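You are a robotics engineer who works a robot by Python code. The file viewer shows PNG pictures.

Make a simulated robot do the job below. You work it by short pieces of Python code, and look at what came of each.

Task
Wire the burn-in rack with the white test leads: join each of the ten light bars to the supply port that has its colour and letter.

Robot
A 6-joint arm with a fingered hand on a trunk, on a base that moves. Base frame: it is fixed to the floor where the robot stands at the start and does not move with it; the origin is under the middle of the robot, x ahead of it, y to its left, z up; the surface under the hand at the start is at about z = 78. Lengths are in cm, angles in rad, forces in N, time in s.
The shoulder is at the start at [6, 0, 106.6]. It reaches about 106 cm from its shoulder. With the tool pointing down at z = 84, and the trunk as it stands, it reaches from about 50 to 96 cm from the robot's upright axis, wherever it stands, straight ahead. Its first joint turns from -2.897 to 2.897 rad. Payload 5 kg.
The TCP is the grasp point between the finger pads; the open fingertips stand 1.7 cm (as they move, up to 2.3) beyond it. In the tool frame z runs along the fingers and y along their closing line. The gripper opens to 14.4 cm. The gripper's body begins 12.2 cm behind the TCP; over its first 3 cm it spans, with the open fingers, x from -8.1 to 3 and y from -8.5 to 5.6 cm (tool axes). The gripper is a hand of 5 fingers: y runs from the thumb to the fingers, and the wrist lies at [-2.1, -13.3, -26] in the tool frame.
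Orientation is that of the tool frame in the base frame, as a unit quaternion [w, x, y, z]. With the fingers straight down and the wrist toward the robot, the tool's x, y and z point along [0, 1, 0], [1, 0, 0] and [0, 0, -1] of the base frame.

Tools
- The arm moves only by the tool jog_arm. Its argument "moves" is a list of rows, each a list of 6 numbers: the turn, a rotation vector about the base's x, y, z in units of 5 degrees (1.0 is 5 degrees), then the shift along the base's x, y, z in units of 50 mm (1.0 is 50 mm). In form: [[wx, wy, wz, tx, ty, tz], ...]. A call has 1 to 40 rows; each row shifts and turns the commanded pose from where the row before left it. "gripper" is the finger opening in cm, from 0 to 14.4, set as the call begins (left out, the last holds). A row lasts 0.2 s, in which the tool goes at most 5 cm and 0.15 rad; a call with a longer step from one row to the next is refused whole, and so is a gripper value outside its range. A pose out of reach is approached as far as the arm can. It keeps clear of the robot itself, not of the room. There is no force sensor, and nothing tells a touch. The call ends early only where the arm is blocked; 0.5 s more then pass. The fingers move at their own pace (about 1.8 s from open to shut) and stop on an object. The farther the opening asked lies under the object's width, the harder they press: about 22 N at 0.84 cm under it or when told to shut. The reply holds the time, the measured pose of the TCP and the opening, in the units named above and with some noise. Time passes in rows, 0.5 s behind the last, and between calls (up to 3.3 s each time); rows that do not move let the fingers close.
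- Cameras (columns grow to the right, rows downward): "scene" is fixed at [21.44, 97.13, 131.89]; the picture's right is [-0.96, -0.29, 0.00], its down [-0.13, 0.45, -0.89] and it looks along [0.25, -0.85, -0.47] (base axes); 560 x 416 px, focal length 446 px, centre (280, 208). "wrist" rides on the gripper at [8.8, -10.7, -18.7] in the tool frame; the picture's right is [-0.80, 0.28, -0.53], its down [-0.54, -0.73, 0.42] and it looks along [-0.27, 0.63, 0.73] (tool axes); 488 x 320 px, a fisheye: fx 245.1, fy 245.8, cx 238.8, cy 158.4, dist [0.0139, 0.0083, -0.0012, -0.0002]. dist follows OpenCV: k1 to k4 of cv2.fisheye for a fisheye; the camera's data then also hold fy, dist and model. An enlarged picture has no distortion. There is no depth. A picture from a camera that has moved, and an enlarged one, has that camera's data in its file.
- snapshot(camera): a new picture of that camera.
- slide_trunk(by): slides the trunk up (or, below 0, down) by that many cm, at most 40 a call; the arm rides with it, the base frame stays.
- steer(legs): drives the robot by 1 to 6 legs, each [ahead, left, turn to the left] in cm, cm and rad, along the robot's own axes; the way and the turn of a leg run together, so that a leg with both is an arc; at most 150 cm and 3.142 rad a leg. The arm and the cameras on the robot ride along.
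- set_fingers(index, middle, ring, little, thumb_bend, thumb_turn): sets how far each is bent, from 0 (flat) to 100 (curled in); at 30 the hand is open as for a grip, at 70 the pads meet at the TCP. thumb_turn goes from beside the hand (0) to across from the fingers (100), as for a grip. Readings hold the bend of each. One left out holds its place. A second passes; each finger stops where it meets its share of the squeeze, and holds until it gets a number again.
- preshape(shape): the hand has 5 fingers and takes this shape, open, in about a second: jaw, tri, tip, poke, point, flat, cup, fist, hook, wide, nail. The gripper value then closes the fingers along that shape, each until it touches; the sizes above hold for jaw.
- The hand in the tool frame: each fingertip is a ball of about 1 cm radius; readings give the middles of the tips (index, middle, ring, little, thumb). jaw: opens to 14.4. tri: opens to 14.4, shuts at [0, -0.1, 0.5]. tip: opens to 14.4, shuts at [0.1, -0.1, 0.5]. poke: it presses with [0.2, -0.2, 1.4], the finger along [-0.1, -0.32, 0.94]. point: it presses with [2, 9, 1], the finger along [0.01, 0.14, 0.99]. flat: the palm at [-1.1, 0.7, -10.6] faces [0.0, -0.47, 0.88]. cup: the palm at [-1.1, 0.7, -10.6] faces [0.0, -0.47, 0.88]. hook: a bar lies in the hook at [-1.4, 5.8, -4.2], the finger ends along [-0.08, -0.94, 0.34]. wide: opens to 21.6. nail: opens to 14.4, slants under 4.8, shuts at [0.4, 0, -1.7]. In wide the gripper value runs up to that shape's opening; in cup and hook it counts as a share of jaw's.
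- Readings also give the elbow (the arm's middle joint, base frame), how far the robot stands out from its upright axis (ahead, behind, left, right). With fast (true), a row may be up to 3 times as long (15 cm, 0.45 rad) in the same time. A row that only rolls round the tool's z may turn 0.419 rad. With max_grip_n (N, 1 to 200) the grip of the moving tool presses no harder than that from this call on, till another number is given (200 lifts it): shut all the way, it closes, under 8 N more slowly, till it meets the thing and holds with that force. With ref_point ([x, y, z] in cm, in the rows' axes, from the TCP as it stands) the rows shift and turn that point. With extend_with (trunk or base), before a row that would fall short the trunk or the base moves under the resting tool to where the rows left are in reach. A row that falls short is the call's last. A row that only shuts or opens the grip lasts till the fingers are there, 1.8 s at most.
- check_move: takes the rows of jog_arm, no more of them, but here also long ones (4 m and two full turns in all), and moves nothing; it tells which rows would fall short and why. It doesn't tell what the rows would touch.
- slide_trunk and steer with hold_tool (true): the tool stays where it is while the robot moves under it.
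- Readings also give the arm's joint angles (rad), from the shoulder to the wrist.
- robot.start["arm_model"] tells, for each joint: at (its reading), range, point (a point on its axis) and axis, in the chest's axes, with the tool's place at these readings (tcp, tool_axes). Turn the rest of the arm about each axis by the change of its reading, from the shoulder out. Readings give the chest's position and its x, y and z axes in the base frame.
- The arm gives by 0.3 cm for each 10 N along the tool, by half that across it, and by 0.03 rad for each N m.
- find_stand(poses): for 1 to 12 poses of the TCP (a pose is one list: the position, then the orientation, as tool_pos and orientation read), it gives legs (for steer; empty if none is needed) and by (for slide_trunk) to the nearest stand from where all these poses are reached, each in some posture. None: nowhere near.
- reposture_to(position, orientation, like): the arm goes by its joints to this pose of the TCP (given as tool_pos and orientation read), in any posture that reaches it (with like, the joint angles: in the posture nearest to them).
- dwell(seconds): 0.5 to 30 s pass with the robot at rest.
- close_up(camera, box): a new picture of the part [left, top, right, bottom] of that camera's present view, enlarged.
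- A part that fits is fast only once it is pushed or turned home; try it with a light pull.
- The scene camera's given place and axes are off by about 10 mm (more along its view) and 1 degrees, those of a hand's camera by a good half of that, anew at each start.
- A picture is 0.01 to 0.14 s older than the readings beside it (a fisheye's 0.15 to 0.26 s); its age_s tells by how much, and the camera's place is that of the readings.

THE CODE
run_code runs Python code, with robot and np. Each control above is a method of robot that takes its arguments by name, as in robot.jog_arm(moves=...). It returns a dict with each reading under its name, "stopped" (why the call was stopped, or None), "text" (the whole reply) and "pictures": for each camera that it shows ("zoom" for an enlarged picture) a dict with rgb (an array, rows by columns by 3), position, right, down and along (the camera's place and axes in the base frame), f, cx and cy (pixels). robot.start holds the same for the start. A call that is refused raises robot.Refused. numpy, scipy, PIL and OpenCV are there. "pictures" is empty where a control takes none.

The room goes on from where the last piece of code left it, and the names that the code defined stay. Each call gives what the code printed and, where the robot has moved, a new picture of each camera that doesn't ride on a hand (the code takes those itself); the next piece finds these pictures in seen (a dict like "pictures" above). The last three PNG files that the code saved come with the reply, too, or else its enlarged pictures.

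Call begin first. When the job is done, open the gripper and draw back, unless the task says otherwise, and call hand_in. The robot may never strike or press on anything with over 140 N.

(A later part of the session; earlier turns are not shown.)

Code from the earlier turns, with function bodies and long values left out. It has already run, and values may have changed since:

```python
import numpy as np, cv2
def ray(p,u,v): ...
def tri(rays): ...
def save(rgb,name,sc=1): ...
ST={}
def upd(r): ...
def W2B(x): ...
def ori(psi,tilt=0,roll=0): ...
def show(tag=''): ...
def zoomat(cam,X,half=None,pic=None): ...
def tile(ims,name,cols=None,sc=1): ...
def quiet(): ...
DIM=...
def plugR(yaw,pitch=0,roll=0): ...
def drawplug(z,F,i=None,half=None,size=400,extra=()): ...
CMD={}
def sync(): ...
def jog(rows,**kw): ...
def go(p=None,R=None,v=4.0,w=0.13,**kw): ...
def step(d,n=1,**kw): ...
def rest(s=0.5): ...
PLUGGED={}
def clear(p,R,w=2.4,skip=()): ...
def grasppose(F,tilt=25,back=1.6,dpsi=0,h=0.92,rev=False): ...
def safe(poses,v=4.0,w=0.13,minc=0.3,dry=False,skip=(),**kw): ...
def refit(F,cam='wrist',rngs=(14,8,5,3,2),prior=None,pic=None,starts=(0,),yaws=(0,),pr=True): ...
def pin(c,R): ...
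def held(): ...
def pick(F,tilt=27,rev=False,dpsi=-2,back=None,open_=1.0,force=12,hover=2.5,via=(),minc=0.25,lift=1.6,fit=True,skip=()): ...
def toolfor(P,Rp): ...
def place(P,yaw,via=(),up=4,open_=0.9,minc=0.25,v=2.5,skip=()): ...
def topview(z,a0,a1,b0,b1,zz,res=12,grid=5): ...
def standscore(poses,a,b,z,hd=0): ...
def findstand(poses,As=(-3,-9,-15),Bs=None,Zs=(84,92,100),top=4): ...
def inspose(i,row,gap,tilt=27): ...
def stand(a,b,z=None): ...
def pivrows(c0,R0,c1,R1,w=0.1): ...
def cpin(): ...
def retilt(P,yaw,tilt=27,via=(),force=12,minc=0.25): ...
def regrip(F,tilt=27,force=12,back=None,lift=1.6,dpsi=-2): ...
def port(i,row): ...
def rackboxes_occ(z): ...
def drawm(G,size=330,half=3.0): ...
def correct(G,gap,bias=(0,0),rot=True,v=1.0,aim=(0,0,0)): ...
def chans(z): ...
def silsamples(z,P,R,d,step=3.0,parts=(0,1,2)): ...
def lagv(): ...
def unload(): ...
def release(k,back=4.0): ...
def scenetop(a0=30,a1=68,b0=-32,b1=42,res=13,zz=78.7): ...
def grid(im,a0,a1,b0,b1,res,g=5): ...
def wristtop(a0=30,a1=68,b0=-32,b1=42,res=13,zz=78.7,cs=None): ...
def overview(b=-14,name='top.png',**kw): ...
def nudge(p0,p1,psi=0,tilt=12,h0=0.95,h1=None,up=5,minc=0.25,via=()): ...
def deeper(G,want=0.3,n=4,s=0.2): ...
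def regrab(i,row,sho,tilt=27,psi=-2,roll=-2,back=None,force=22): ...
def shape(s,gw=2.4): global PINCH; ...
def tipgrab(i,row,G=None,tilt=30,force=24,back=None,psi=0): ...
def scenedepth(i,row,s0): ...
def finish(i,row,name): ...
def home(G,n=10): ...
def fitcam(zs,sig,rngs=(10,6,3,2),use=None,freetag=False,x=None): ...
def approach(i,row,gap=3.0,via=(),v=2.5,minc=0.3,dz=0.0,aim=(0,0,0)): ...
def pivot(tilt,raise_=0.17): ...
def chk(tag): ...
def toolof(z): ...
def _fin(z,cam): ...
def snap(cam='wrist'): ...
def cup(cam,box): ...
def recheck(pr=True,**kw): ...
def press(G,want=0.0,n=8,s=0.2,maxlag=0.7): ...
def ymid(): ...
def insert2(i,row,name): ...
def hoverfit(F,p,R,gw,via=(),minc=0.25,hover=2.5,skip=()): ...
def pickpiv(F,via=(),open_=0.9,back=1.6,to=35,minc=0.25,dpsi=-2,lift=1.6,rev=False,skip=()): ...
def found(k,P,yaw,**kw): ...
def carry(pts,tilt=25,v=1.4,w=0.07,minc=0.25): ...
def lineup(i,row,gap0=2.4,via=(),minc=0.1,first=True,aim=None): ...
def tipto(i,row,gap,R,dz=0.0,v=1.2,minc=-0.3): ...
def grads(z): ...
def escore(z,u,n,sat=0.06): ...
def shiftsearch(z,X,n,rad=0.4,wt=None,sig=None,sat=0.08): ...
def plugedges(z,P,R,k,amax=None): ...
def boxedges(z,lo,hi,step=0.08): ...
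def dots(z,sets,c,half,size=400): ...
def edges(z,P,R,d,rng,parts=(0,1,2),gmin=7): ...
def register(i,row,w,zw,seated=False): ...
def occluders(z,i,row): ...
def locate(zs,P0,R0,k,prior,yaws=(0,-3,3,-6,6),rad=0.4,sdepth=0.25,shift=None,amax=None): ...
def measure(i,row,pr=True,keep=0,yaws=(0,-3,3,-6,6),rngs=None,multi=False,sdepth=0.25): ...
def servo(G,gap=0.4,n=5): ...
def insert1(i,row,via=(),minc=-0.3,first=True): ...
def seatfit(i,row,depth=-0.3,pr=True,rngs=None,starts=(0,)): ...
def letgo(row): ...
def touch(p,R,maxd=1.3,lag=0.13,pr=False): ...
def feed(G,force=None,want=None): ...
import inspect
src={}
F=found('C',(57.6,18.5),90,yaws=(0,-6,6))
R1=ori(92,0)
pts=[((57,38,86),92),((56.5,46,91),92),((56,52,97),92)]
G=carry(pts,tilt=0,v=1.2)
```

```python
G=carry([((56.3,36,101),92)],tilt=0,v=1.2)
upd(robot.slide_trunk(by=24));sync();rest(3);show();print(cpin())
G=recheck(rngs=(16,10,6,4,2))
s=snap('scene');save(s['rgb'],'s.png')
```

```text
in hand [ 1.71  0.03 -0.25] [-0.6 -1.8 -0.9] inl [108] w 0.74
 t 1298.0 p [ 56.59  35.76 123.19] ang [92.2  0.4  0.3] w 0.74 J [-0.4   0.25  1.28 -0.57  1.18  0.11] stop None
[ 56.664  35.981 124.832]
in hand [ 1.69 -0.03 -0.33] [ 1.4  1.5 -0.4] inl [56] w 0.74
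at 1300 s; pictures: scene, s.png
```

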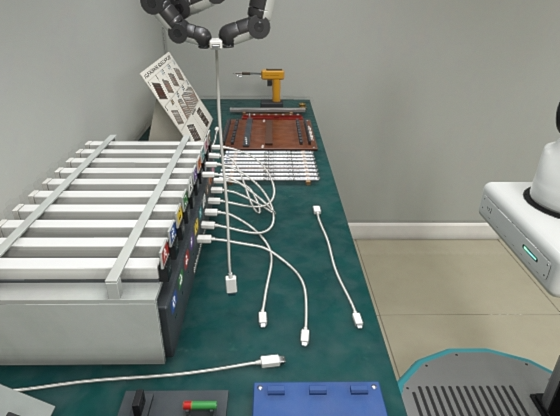

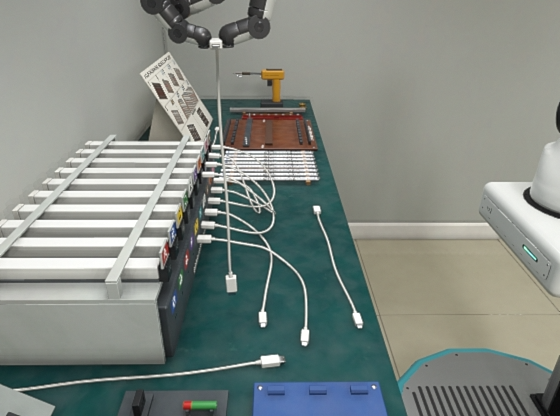

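```python
import types
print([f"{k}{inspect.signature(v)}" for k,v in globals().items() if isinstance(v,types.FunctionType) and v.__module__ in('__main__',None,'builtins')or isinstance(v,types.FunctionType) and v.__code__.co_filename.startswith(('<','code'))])
w=snap('wrist');save(w['rgb'],'w.png')
```

```text
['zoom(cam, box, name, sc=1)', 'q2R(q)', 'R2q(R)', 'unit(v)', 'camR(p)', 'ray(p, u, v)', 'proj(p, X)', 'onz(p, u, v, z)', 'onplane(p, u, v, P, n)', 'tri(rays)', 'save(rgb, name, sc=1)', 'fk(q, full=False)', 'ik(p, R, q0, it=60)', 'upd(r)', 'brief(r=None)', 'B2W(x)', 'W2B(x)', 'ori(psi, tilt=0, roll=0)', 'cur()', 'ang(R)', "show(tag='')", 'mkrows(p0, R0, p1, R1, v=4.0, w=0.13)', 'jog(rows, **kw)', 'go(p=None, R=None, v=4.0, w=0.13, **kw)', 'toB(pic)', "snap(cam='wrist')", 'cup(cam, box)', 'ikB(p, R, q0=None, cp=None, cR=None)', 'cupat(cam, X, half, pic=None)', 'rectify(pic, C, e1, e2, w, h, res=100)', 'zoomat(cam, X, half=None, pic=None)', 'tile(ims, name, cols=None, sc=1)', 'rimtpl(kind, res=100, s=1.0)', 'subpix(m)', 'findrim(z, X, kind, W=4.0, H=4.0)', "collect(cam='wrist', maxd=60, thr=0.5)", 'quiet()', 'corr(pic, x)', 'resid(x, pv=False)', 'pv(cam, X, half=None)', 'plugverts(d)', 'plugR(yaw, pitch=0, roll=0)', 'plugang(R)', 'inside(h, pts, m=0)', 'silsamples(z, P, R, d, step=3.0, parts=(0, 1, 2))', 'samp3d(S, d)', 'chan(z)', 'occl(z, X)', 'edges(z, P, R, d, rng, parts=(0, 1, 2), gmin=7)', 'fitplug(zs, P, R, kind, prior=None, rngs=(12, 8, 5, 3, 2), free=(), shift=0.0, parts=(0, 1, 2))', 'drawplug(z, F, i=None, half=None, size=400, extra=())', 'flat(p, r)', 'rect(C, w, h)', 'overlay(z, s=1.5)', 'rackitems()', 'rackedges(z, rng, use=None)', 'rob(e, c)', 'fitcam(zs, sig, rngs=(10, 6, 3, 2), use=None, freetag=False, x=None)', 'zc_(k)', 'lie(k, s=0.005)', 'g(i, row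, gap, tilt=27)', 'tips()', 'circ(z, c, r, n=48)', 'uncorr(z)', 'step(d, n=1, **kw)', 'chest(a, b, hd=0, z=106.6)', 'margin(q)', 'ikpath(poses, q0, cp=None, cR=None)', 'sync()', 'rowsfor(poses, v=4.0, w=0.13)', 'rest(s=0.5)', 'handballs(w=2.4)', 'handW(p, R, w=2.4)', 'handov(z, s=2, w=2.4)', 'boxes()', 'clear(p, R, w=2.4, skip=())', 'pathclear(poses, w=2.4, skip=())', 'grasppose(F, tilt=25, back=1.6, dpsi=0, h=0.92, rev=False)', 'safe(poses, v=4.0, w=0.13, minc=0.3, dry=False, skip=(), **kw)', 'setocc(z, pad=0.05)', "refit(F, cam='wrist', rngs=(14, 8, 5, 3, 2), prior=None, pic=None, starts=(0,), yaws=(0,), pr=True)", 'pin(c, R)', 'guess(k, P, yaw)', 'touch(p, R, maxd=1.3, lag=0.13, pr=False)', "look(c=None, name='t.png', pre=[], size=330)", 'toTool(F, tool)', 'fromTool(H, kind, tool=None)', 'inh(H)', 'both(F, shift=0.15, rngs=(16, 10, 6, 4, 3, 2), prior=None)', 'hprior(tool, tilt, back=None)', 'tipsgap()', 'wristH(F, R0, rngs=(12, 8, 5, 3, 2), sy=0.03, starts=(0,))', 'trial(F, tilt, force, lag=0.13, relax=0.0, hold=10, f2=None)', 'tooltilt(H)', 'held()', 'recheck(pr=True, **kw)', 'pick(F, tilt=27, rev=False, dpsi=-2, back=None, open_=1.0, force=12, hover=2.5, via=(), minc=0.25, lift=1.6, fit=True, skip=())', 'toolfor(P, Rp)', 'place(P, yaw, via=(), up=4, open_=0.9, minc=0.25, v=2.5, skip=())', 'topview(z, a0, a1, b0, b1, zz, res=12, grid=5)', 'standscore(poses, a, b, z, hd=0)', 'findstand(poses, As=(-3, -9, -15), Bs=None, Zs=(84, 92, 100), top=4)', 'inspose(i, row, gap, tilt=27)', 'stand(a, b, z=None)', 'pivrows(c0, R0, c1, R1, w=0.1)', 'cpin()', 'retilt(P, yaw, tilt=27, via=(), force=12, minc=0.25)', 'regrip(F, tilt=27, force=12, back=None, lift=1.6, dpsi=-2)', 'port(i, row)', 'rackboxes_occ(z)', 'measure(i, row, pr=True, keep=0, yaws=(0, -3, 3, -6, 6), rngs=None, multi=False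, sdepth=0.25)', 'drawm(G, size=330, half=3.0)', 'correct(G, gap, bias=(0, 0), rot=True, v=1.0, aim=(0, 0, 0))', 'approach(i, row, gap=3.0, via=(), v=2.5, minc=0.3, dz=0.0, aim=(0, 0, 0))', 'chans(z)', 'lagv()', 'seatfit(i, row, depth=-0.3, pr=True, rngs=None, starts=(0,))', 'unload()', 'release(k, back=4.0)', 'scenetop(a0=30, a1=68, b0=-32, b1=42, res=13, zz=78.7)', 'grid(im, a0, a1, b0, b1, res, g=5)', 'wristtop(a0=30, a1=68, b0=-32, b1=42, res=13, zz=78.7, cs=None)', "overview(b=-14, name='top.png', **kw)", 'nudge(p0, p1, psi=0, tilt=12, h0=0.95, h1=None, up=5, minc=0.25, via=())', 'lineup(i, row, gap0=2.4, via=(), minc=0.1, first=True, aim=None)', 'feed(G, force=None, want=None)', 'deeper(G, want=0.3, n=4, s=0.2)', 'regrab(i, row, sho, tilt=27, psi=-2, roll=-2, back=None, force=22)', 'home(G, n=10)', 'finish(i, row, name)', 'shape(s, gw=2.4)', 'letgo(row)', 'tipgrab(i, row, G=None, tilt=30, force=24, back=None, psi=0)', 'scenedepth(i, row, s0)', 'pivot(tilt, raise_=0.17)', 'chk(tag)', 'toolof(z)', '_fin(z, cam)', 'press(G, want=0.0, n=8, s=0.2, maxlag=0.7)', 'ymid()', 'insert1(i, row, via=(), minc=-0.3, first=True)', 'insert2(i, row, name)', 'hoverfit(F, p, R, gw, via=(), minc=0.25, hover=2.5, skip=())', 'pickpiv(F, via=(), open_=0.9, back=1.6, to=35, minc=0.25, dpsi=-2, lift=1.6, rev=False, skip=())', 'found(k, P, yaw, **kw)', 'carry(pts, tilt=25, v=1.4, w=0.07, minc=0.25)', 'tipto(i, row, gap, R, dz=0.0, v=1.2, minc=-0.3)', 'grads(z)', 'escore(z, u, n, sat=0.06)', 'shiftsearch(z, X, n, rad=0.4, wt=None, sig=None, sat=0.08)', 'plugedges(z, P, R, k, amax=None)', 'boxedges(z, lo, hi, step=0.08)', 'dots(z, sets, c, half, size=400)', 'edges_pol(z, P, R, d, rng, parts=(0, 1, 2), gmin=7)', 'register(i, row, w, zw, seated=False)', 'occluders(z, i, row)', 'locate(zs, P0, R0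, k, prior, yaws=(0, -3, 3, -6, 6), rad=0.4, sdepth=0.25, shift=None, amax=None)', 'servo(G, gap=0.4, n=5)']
at 1300 s; pictures: w.png
```

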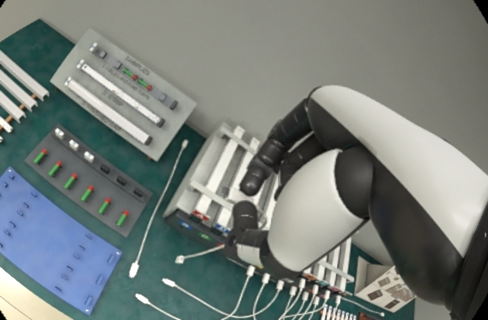

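```python
s=snap('scene')
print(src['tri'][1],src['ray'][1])
T=tri([ray(s,232,293),ray(w,177,260)]);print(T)
```

```text
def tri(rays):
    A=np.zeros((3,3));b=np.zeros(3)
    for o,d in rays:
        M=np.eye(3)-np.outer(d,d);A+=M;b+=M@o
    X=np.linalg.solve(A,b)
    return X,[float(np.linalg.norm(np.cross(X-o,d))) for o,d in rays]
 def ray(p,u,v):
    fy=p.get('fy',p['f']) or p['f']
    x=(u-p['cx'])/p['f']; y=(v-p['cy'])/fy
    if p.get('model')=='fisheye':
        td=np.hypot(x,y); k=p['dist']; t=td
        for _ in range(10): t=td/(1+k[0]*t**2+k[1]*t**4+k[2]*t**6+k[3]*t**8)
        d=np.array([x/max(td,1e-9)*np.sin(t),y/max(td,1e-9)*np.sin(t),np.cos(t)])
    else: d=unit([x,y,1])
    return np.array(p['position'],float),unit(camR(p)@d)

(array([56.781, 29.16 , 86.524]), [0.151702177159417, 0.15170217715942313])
at 1300 s; pictures: none, as the robot has not moved
```

```python
c=cpin()+[-0.5,-7.2,0];drop=86.5-78.45;R=CMD['R']
wp=[c,c+[0,0,-drop+.3],c+[0,-2,-drop-.3],c+[0,-7,-drop-3],c+[0,-12,-drop-9]]
print(safe([(pin(x,R),R) for x in wp],dry=True))
safe([(pin(wp[0],R),R)],v=0.6);rest(3)
safe([(pin(x,R),R) for x in wp[1:]],v=0.8);rest()
upd(robot.slide_trunk(by=-19,hold_tool=True));sync();show()
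G=recheck(rngs=(16,10,6,4,2));save(scenetop(33,66,-30,40,res=10),'top.png')
```

```text
((12.69, 'tags'), 0.76, np.float64(0.6))
 t 1317.3 p [ 56.12  16.3  106.03] ang [92.2  0.4  0.3] w 0.72 J [-0.03  0.12  1.42 -0.29  1.13 -0.32] stop None
in hand [ 1.68 -0.04 -0.38] [-0.  -1.4 -0.8] inl [105] w 0.72
at 1317 s; pictures: scene, top.png
```

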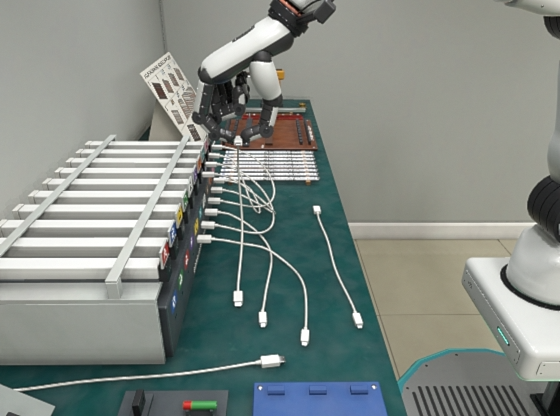

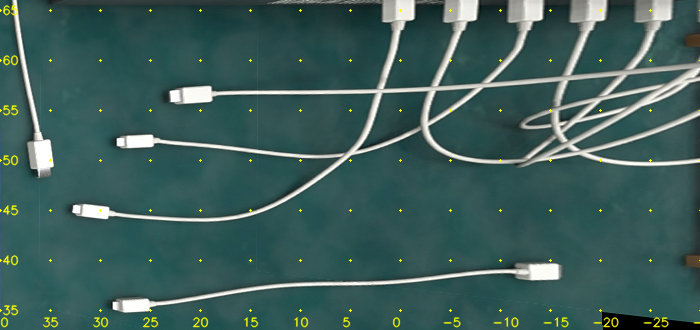

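```python
X=port(5,'C');print(X,W2B(ST['cp']))
poses=[(pin((55.5,2.6,93.5),ori(12,0)),ori(12,0)),(pin(X+[-1.7,0,0.3],ori(1,2)),ori(1,2)),(pin(X+[-2.5,0,0.3],ori(0,30)),ori(0,30))]
findstand(poses,As=(-6,-12,-15),Bs=(0,6,12,20),Zs=(84,92,100));print(standscore(poses,-12,12,92))
pts=[((54,12,103),60),((53,6,98),30),((55.5,2.6,93.5),12)]
print(safe([(pin(c,ori(ps,0)),ori(ps,0)) for c,ps in pts],dry=True))
```

```text
[65.418  2.112 92.692] [-11.795  11.884  92.03 ]
  stand -12 20 92 [0.58 0.95 0.98]
  stand -12 12 92 [0.58 0.95 1.1 ]
  stand -15 20 100 [0.58 0.92 0.88]
  stand -12 6 92 [0.58 0.92 1.2 ]
(0.5800000000000001, 0.9492826108054151, np.float64(1.1023965988447944))
((4.88, 'C6'), 0.94, np.float64(1.09))
at 1317 s; pictures: none, as the robot has not moved
```

```python
G=carry(pts,tilt=0);G=measure(5,'C');tile(drawm(G,280,2.4),'t.png',4)
```

```text
in hand [ 1.63 -0.08 -0.43] [ 7.2  5.  -0.4] inl [87] w 0.72
tip [-8.    1.21  0.65] ang [18.  3. -0.] sc (0.83, 0.69) [59, 33] reg 421 [-0.26  0.11 -0.13] hand [ 1.73  0.08 -0.17] w 0.72
at 1323 s; pictures: scene, t.png
```

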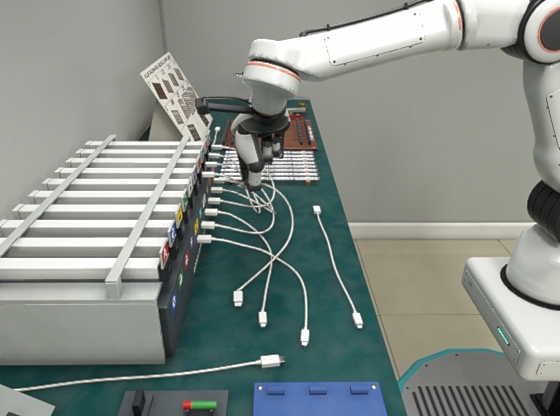

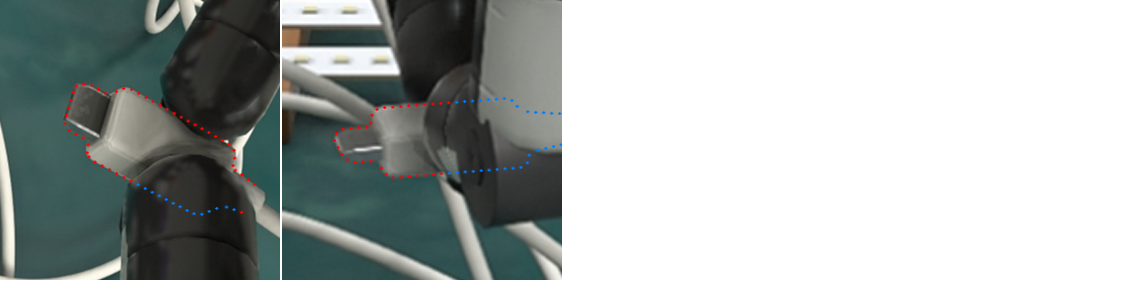

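```python
G=insert1(5,'C')
```

```text
tip [-1.88 -0.2   0.1 ] ang [ 1. -0.  0.] sc (0.78, 0.53) [76, 16] reg 0.84 [-0.44  0.13 -0.07] hand [ 1.8   0.12 -0.18] w 0.66
tip [-0.5   0.06  0.06] ang [1. 0. 0.] sc (0.76, 0.62) [45, 23] reg 0.94 [-0.36  0.04 -0.03] hand [ 1.76  0.09 -0.24] w 0.66
tip [-0.38 -0.02  0.04] ang [ 1. -0. -0.] sc (0.75, 0.67) [33, 24] reg 0.93 [-0.42  0.1  -0.06] hand [ 1.77  0.06 -0.29] w 0.66
feed (-0.15 tip[ 0.18 -0.12 -0.23] [0. 3. 0.] 1.45 (0.82, 0.68)) (-0.18 tip[ 0.27 -0.14 -0.3 ] [-0.  2.  0.] 1.38 (0.79, 0.58)) (-0.14 tip[ 0.4  -0.21 -0.46] [-2.  3. -0.] 1.22 (0.73, 0.7)) w 0.43
at 1335 s; pictures: scene, t.png
```

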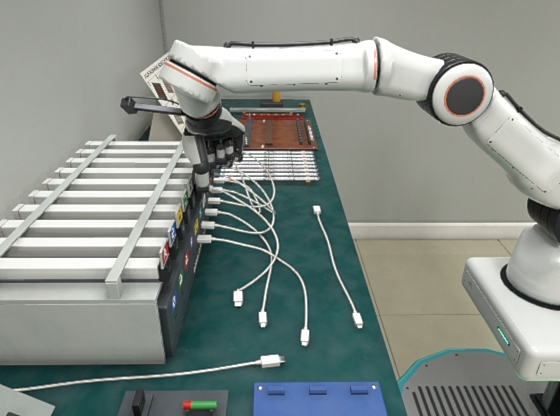

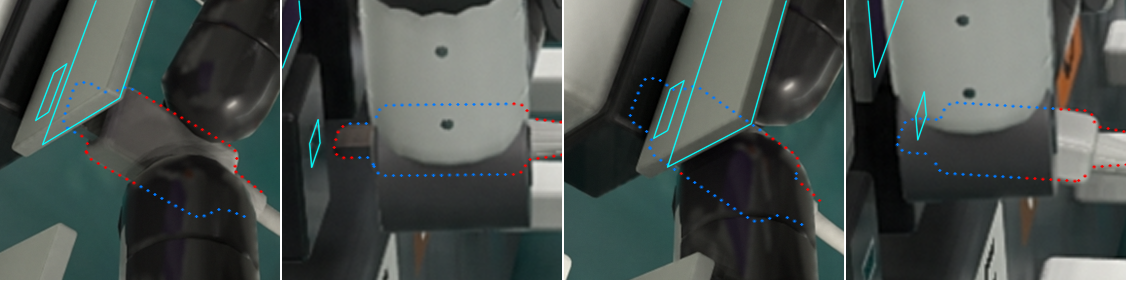

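```python
print(DIM);X=port(5,'C')
s=zoomat('scene',X+[-2,0,0]);w=zoomat('wrist',X+[-1.5,0,0],half=50)
F0=dict(P=X+[-0.3,0,0],R=plugR(0),kind='C');F1=dict(P=X+[-DIM['C'][4],0,0],R=plugR(0),kind='C')
s['occ']=[];w['occ']=[]
tile([drawplug(s,F0,half=3,size=500),drawplug(s,F1,half=3,size=500),drawplug(w,F0,half=3,size=500),drawplug(w,F1,half=3,size=500)],'t.png',2)
print(cpin()-X,lagv(),ST['r']['grip_width'])
print(src['feed'][1] if 'feed' in src else '', globals()['feed'].__code__.co_filename)
```

```text
{'A': array([2.8  , 1.6  , 1.   , 0.2  , 0.9  , 1.2  , 0.45 , 0.2  , 0.08 , 0.8  , 0.36 , 0.255]), 'C': array([2.6  , 1.25 , 0.9  , 0.2  , 0.65 , 0.83 , 0.26 , 0.15 , 0.06 , 0.8  , 0.36 , 0.255])}
Traceback (most recent call last):
  File "code142", line 5, in <module>
    tile([drawplug(s,F0,half=3,size=500),drawplug(s,F1,half=3,size=500),drawplug(w,F0,half=3,size=500),drawplug(w,F1,half=3,size=500)],'t.png',2)
          ~~~~~~~~^^^^^^^^^^^^^^^^^^^^^^
KeyError: 'd'
at 1335 s; pictures: 3333_zoom.png, 3335_zoom.png
```

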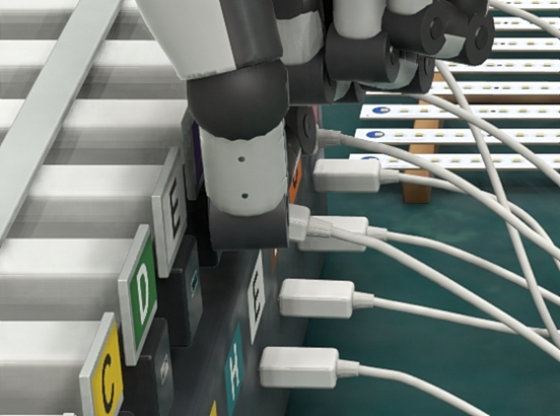

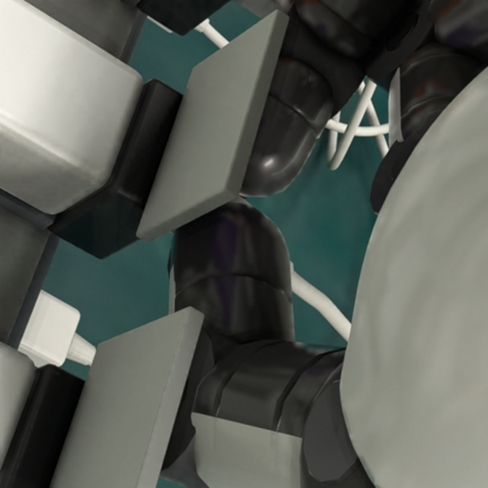

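```python
quiet()
def mk(P,R,k): return dict(P=np.array(P,float),R=R,kind=k,d=DIM[k])
s=zoomat('scene',X+[-2,0,0]);s['occ']=[]
ims=[]
for dep,pit in[(0.3,0),(0.0,0),(0.1,-14),(0.1,14)]:
    Rp=plugR(0,pit);F0=mk(X+[dep,0,0]-Rp@[0.65,0,0],Rp,'C');ims.append(drawplug(s,F0,half=4,size=500))
tile(ims,'t.png',2)
print(cpin()-X,lagv(),ST['r']['grip_width'],plugR(0,14)@[1,0,0])
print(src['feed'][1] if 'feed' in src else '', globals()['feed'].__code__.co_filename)
```

```text
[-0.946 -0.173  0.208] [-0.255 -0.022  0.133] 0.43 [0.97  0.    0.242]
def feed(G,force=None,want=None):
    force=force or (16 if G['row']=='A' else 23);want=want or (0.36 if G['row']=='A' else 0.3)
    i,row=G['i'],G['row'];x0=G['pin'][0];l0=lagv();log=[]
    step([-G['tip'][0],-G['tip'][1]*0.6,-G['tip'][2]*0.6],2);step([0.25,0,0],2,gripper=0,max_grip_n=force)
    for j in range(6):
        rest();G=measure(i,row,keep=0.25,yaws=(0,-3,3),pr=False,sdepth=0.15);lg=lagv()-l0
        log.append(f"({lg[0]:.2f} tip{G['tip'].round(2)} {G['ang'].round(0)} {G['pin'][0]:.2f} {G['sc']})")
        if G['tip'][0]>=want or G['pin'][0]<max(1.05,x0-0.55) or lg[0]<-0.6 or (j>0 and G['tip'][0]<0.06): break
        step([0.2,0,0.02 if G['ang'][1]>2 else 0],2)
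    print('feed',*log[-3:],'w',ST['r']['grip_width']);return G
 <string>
at 1335 s; pictures: q.png, t.png
```

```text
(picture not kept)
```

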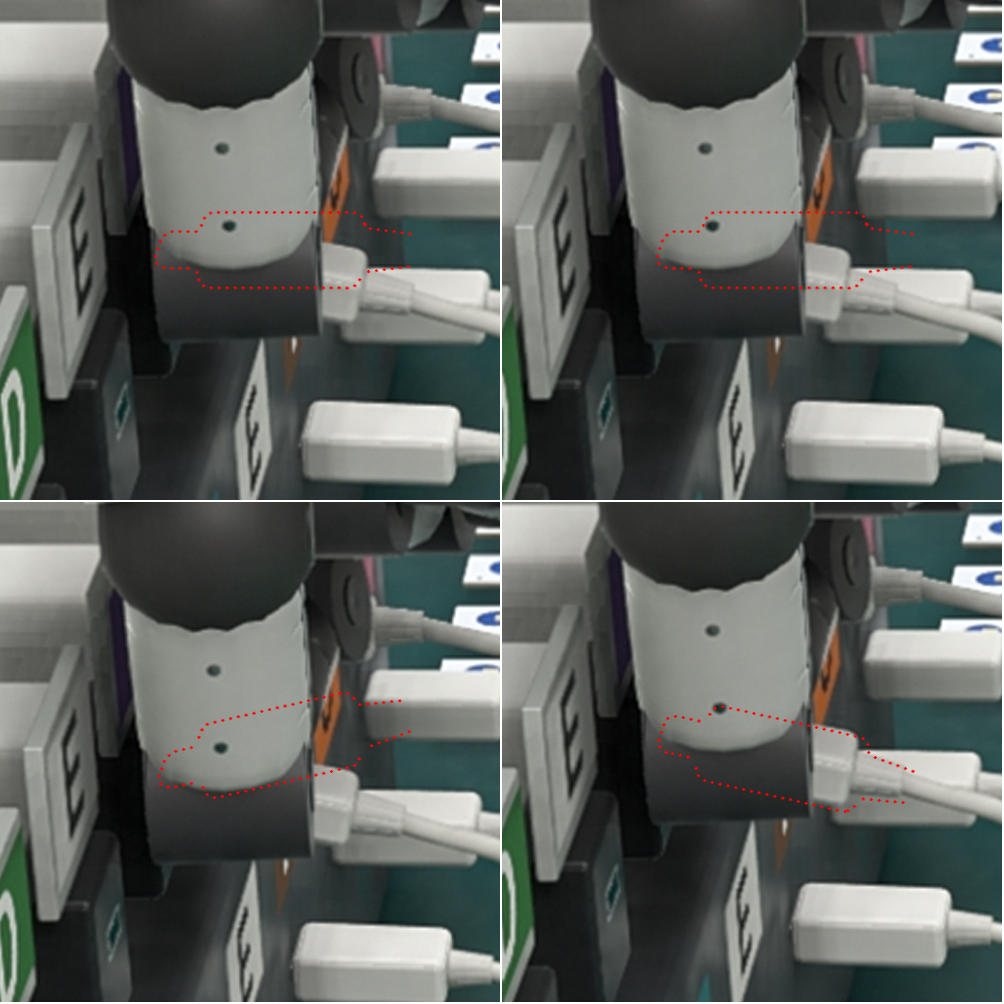

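```python
unload();jog([[0]*6]*2,gripper=1.8);rest()
s=zoomat('scene',X+[-2,0,0]);s['occ']=[]
ims=[]
for dep,pit in[(0.3,5),(0.25,13)]:
    Rp=plugR(0,pit);F0=mk(X+[dep,0,0]-Rp@[0.65,0,0],Rp,'C');ims.append(drawplug(s,F0,half=4,size=500))
tile(ims,'t.png',2);print(cpin()-X,ST['r']['grip_width'])
```

```text
[-1.175 -0.193  0.327] 1.82
at 1337 s; pictures: scene, t.png
```

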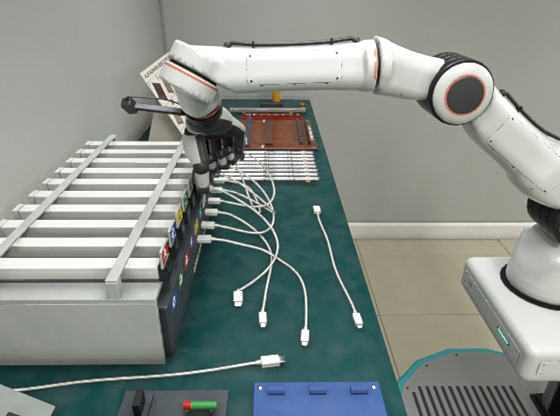

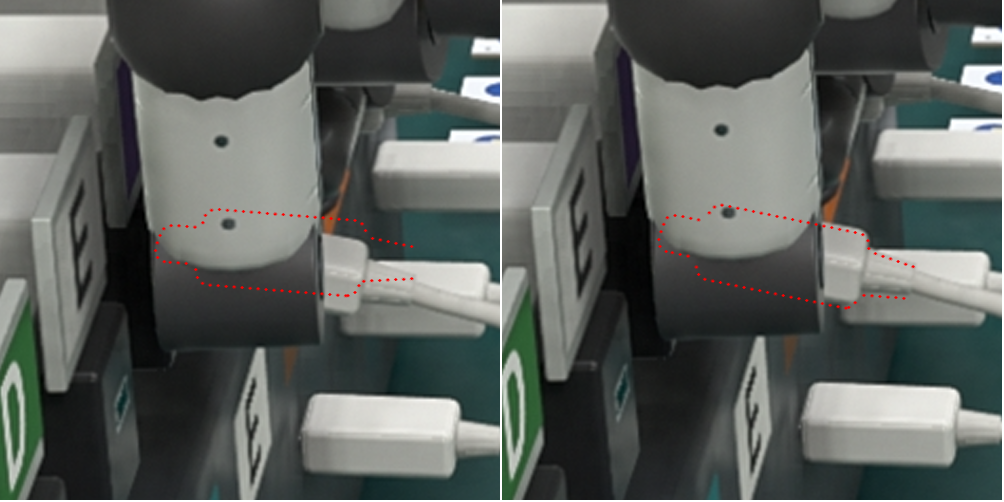

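```python
G=insert2(5,'C','L2')
```

```text
seat: sho -0.39 ang [ 3.5 13.5 -0.6] sc 0.86 [86, 71] reg 585 hand [ 3.2  -0.15 -5.53]
seat: sho -0.38 ang [ 3.2 13.3 -0.1] sc 0.79 [80, 29] reg 468 hand [ 1.66  0.13 -0.01]
push (lag shoulder yaw pitch inl) (0.07 -0.34 6 0 [37, 14]) (0.00 -0.39 7 3 [34, 24]) (-0.10 -0.38 7 3 [37, 22]) (-0.30 -0.25 5 4 [15, 24]) (-0.30 -0.16 7 4 [14, 17]) (-0.32 -0.14 5 2 [10, 11]) (-0.52 -0.21 6 -0 [10, 17]) (-0.76 -0.22 4 -2 [11, 14]) (-0.95 -0.18 3 -2 [8, 12]) hand [ 0.52 -0.12 -0.01]
seat: sho -0.16 ang [ 9.3  1.  -2. ] sc 0.58 [22, 62] reg 592 hand [ 4.37 -0.57 -5.47]
neighbour -0.02 [ 3.   1.  -0.8] [74, 90]
at 1371 s; pictures: scene, t.png
```

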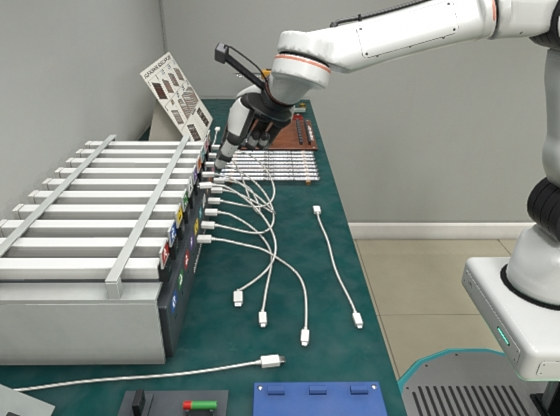

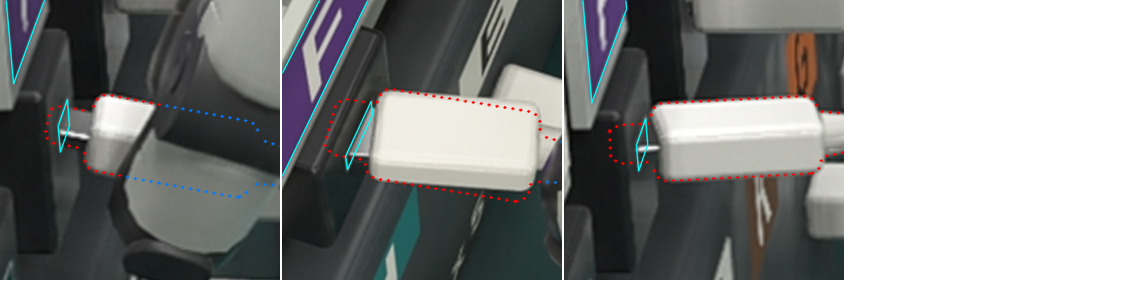

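```python
t=src['seatfit'][1].replace("for yw in(0,-3.5,3.5,-7,7):","for yw in(0,-3.5,3.5,-7,7,-10.5,10.5,14,-14,17.5):").replace("for pt in(0,3,6,9,12):","for pt in(0,3,6,9,12,15,-3):").replace("plugang(Rp)/[4,5,2]","plugang(Rp)/[7,7,2]")
exec(t);open('lib22.py','w').write(t)
G=seatfit(5,'C',-0.25);tile(drawm(G,400,2.2),'t.png',2);print(G['sho'],G['tip'])
```

```text
seat: sho -0.2 ang [15.9  4.1 -0.6] sc 0.81 [65, 60] reg 596 hand [ 3.94 -1.17 -5.7 ]
[-0.2   -0.064  0.022] [0.423 0.113 0.068]
at 1371 s; pictures: t.png
```

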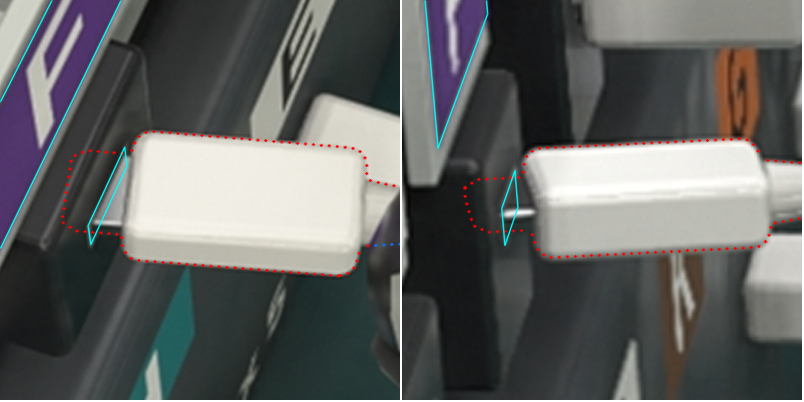

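```python
PLUGGED.pop(('C',5),None)
G,ok=tipgrab(5,'C',psi=6,back=1.8);print(ok,ST['r']['grip_width'])
if ok:
    c=cpin();R=ori(0,30,-2);go(pin(c+[-0.05,0.5,0.1],R),R,v=0.25,w=0.04);rest()
    G=seatfit(5,'C',-0.22);tile(drawm(G,400,2.2),'t.png',2);print(lagv(),ST['r']['grip_width'])
```

```text
seat: sho -0.2 ang [16.   4.1 -1.1] sc 0.81 [70, 62] reg 602 hand [ 3.93 -1.14 -5.72]
seat: sho -0.2 ang [15.2  2.7 -1. ] sc 0.82 [115, 26] reg 442 hand [ 1.72 -0.15  0.02]
True 1.2
seat: sho -0.24 ang [ 1.  -2.7 -0.3] sc 0.8 [55, 21] reg 396 hand [ 1.72 -0.06  0.07]
[-0.191 -0.146 -0.152] 1.18
at 1378 s; pictures: scene, t.png
```

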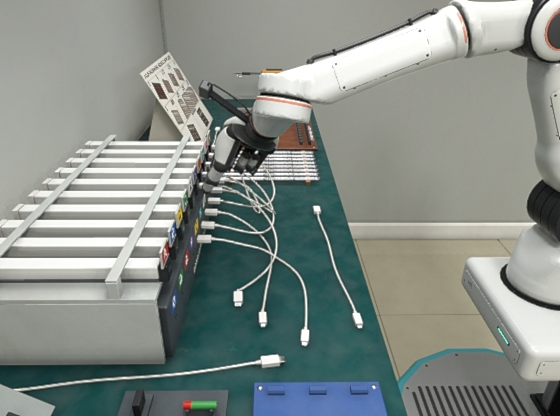

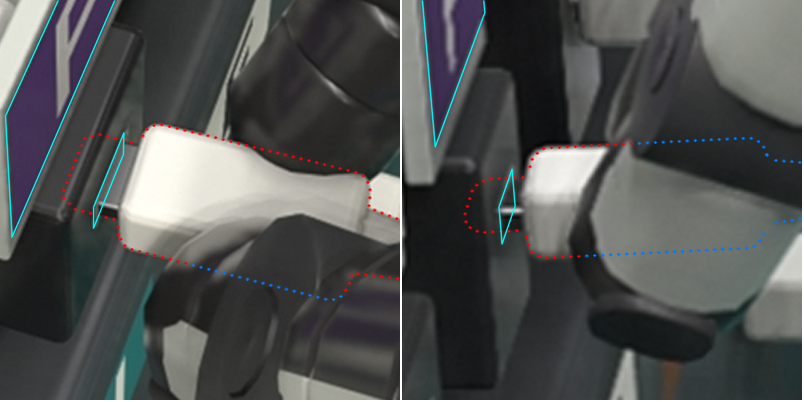

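```python
step([0,0,-0.08]);G=home(G,n=6);G=finish(5,'C','L2');tile(drawm(G,400,2.2),'t.png',2)
```

```text
push (lag shoulder yaw pitch inl) (-0.15 -0.20 3 4 [51, 25]) (-0.04 -0.09 4 -2 [42, 14]) (-0.43 -0.08 3 -5 [40, 13]) (-0.46 -0.07 11 -4 [23, 15]) (-0.52 -0.04 8 4 [34, 10]) (-0.50 0.00 1 1 [23, 7]) hand [ 0.97 -0.21  0.16]
seat: sho -0.01 ang [ 1.3  0.3 -0.7] sc 0.88 [59, 64] reg 612 hand [ 4.81 -0.19 -5.24]
neighbour -0.02 [ 3.2  1.1 -0.8] [77, 93]
at 1391 s; pictures: scene, t.png
```

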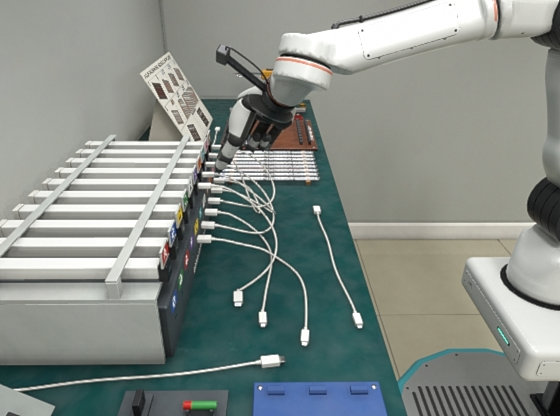

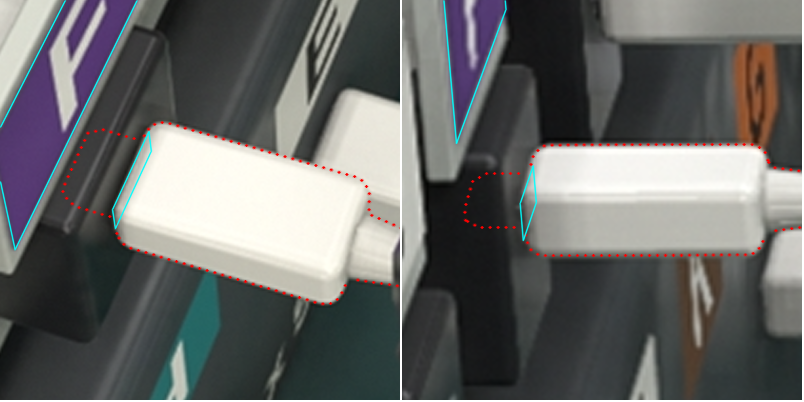

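```python
safe([(pin((52,14,103),ori(20,25)),ori(20,25))]);shape('nail',2.6);save(scenetop(33,66,-10,40,res=14),'top.png')
F=found('A',(56.5,22),90,yaws=(0,-8,8));save(drawplug(F['z'],F,half=4),'t.png')
for tl in(26,20):
    p,R=grasppose(F,tl,back=1.55,h=0.75,dpsi=-2);print(tl,clear(p,R,2.5),safe([(pin((52,20,96),ori(60,tl)),ori(60,tl)),(p+[0,0,2.5],R),(p,R)],dry=True))
```

```text
A scene [56.37 22.46 78.95] [93.9  0.  -0. ] inl [127] [148] [0.5]
26 (0.9, 'A4') ((0.9, 'A4'), 0.53, np.float64(0.4))
20 (1.33, 'rack') ((1.31, 'rack'), 0.58, np.float64(0.42))
at 1396 s; pictures: scene, top.png, t.png
```

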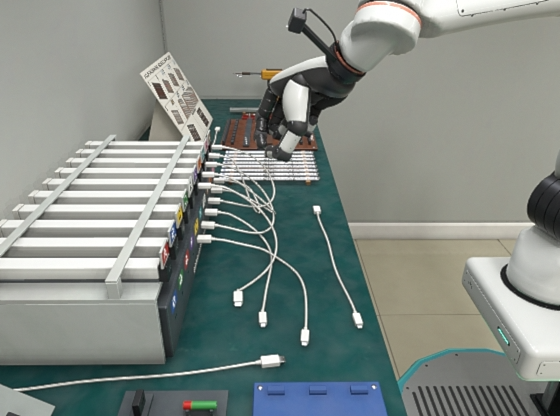

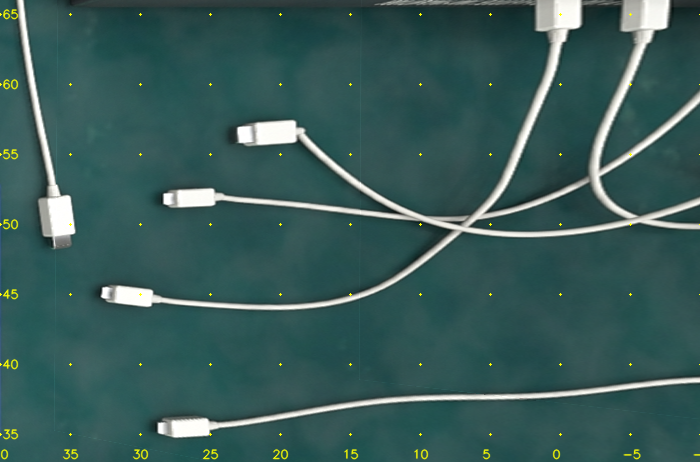

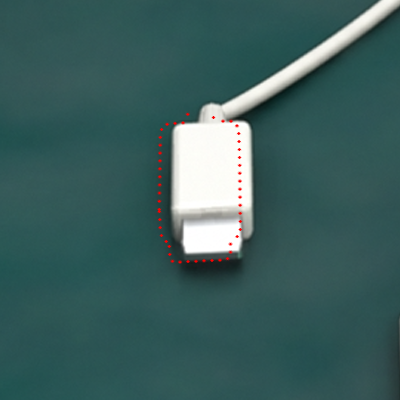

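```python
G=pick(F,tilt=26,dpsi=-2,open_=0.9,via=[(pin((52,20,96),ori(60,26)),ori(60,26))]);save(drawplug(G['z'],G),'t.png');show()
```

```text
A wrist [56.62 22.2  78.95] [93.5  0.  -0. ] inl [139] [219] [0.33]
touch (h,lag) [(0.86, 0.01), (0.86, 0.12), (0.83, 0.2)]
in hand [ 1.55  0.15 -0.25] [  3.1 -25.1   0.6] inl [141] w 1.08
 t 1406.7 p [56.68 20.95 78.91] ang [91.6 25.9 -0.1] w 1.08 J [ 0.09  0.34  1.91  0.96  0.56 -1.02] stop None
at 1407 s; pictures: scene, t.png
```

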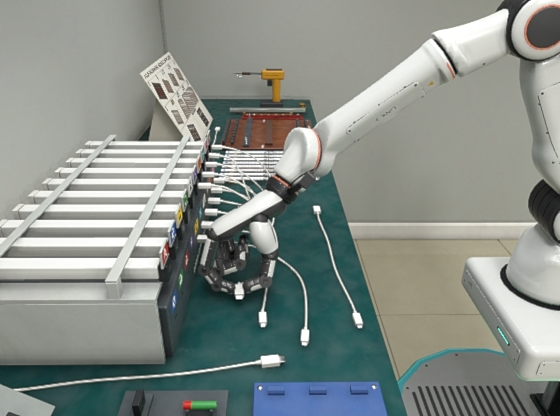

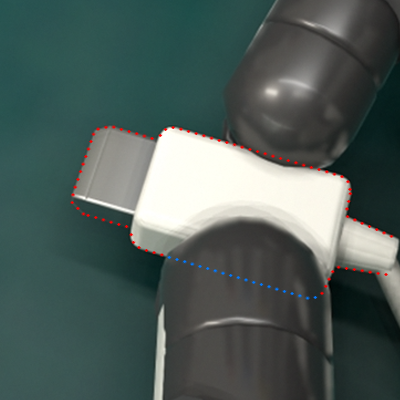

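```python
pts=[((55,21,83.5),85),((54,17,86),50),((55.5,14.2,86),12)]
print(safe([(pin(c,ori(ps,25)),ori(ps,25)) for c,ps in pts]+[inspose(3,'A',0)],dry=True))
G=carry(pts,tilt=25);G=measure(3,'A');tile(drawm(G,280,2.4),'t.png',4)
```

```text
((0.28, 'A4'), 0.45, np.float64(0.22))
in hand [ 1.59  0.14 -0.42] [  3.3 -24.6  -0.3] inl [161] w 0.84
tip [-7.76  1.49  2.2 ] ang [14. -2. -3.] sc (0.86, 0.79) [116, 65] reg 608 [-0.18 -0.11 -0.04] hand [ 1.61  0.21 -0.29] w 0.84
at 1412 s; pictures: scene, t.png
```

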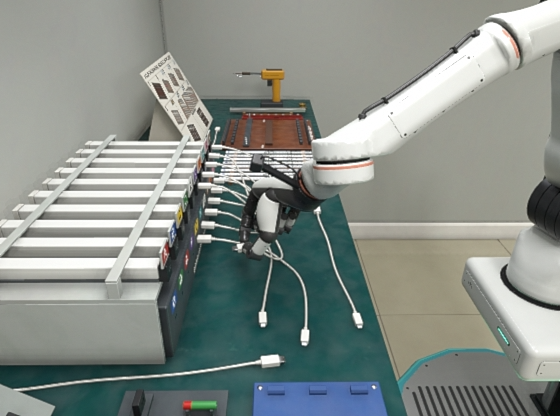

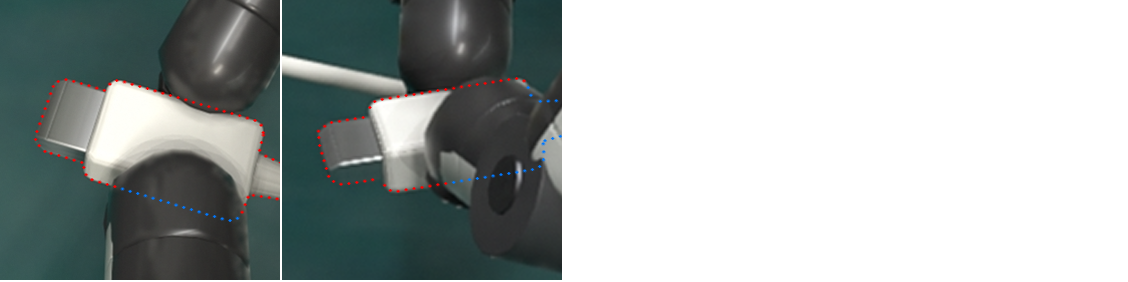

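```python
F=place((58.5,17.0),10,up=3.5);rest()
F=refit(F,starts=(-0.5,0,0.5),yaws=(0,-10,10),rngs=(24,14,8,5,3,2));save(drawplug(F['z'],F,half=5),'t.png')
```

```text
A wrist [58.43 17.16 78.95] [10. -0.  0.] inl [80] [209] [0.33]
at 1418 s; pictures: scene, t.png
```

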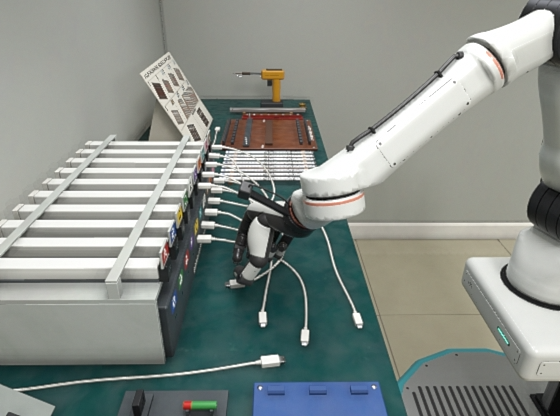

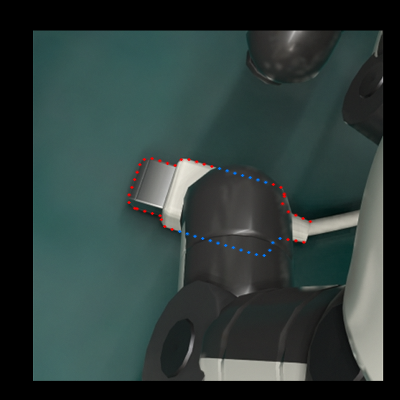

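```python
G=pick(F,tilt=26,dpsi=-2,open_=0.9)
G=carry([((56.5,15,84.5),6)],tilt=25);G=measure(3,'A');tile(drawm(G,280,2.4),'t.png',4)
```

```text
A wrist [58.34 17.   78.95] [10. -0. -0.] inl [136] [215] [0.34]
touch (h,lag) [(0.67, -0.07), (0.66, 0.03), (0.76, 0.24)]
in hand [ 1.68  0.11 -0.25] [  2.6 -24.9   0.3] inl [149] w 1.1
in hand [ 1.68  0.09 -0.29] [  3.  -24.2   0.2] inl [149] w 1.1
tip [-6.46  1.95  0.78] ang [ 8. -0. -2.] sc (0.84, 0.89) [107, 71] reg 574 [-0.03 -0.   -0.04] hand [ 1.69  0.16 -0.17] w 1.1
at 1429 s; pictures: scene, t.png
```

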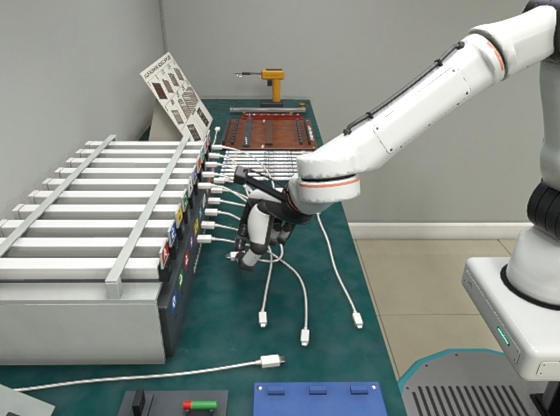

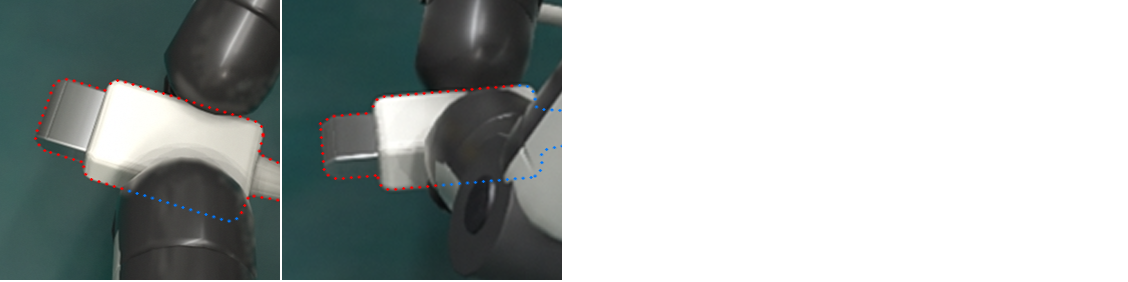

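```python
G=insert1(3,'A')
```

```text
tip [-1.86 -0.01  0.09] ang [-2.  0. -1.] sc (0.84, 0.89) [95, 61] reg 612 [-0.04  0.07  0.02] hand [ 1.71  0.14 -0.23] w 1.05
tip [-0.4  -0.01 -0.04] ang [-2.  1. -2.] sc (0.82, 0.74) [98, 41] reg 645 [-0.02  0.03  0.12] hand [ 1.72  0.17 -0.14] w 1.03
feed (-0.01 tip[ 0.22  0.03 -0.01] [ 0.  0. -1.] 1.59 (0.81, 0.74)) (-0.16 tip[ 0.36 -0.    0.  ] [ 1.  0. -1.] 1.56 (0.81, 0.82)) (-0.21 tip[0.45 0.02 0.01] [ 0.  1. -1.] 1.55 (0.81, 0.76)) w 0.93
at 1438 s; pictures: scene, t.png
```

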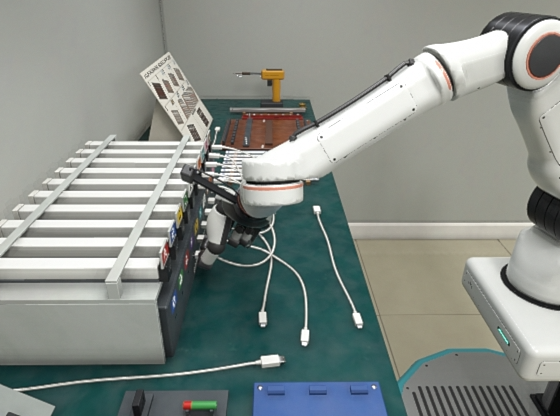

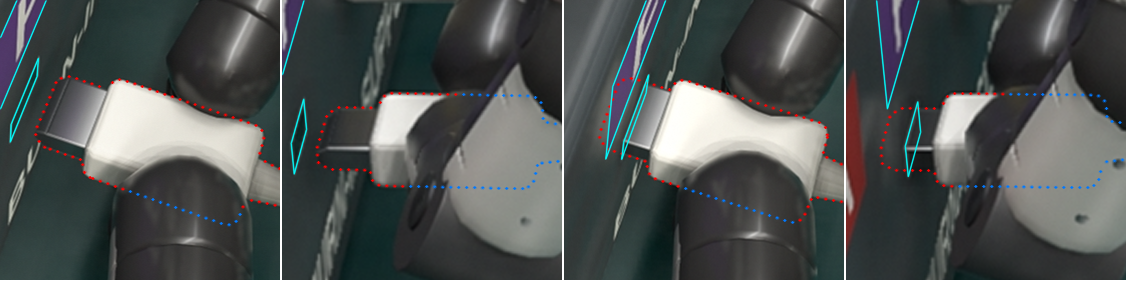

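```python
G=insert2(3,'A','L2')
```

```text
seat: sho -0.46 ang [-2.2  0.3 -0.2] sc 0.93 [98, 83] reg 842 hand [ 4.98  0.07 -4.3 ]
seat: sho -0.45 ang [-2.4 -0.2 -0.8] sc 0.83 [117, 28] reg 621 hand [ 1.72 -0.14 -0.06]
push (lag shoulder yaw pitch inl) (-0.16 -0.46 -0 -1 [55, 29]) (-0.47 -0.42 2 0 [56, 31]) (-0.36 -0.13 1 0 [55, 25]) (-0.47 0.04 -0 -0 [50, 25]) (-0.57 0.04 0 -1 [49, 22]) hand [ 1.56 -0.11  0.  ]
seat: sho 0.02 ang [-0.1 -0.2 -0.6] sc 0.99 [86, 113] reg 862 hand [ 5.49 -0.11 -5.38]
neighbour 0.01 [ 0.4  1.8 -2. ] [72, 83]
at 1462 s; pictures: scene, t.png
```

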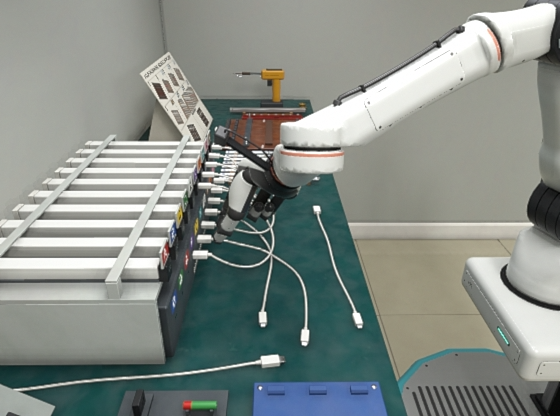

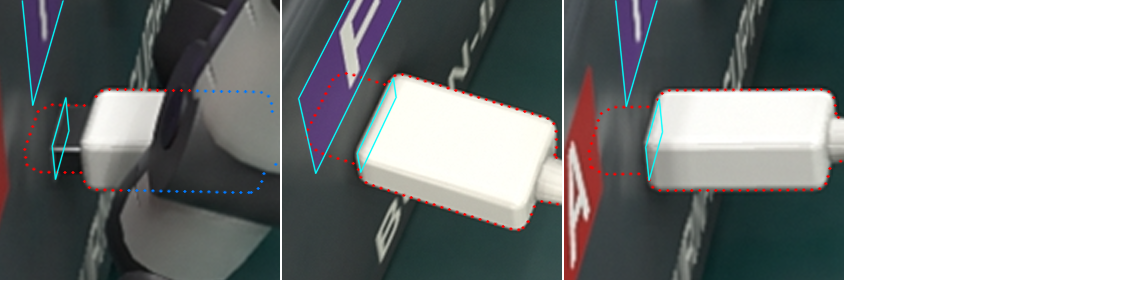

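```python
safe([(pin((52,18,103),ori(20,20)),ori(20,20))]);shape('nail',2.2);save(scenetop(33,66,-10,40,res=14),'top.png')
F=found('C',(52,27.7),90,yaws=(0,-8,8));save(drawplug(F['z'],F,half=4),'t.png')
p,R=grasppose(F,0,back=1.75,h=0.7,dpsi=-2);print(clear(p,R,2.2),safe([(pin((52,24,96),ori(60,8)),ori(60,8)),(p+[0,0,2.5],R),(p,R)],dry=True))
R2=ori(45,0);findstand([(p,R),(pin((52,20,88),R2),R2),(pin((55.5,8.4,93.5),ori(12,0)),ori(12,0)),(pin((63.7,7.9,93),ori(1,2)),ori(1,2))],As=(-9,-12,-15),Bs=(6,12,18,24),Zs=(84,88,92))
```

```text
C scene [51.8  27.89 78.9 ] [92.6  0.   0. ] inl [114] [136] [0.74]
(2.1, 'table') ((2.1, 'table'), 0.55, np.float64(0.36))
  stand -12 12 84 [0.56 0.64 0.56]
  stand -9 6 84 [0.56 0.61 0.62]
  stand -9 12 84 [0.55 0.55 0.55]
  stand -12 6 84 [0.55 0.53 0.62]
at 1467 s; pictures: scene, top.png, t.png
```

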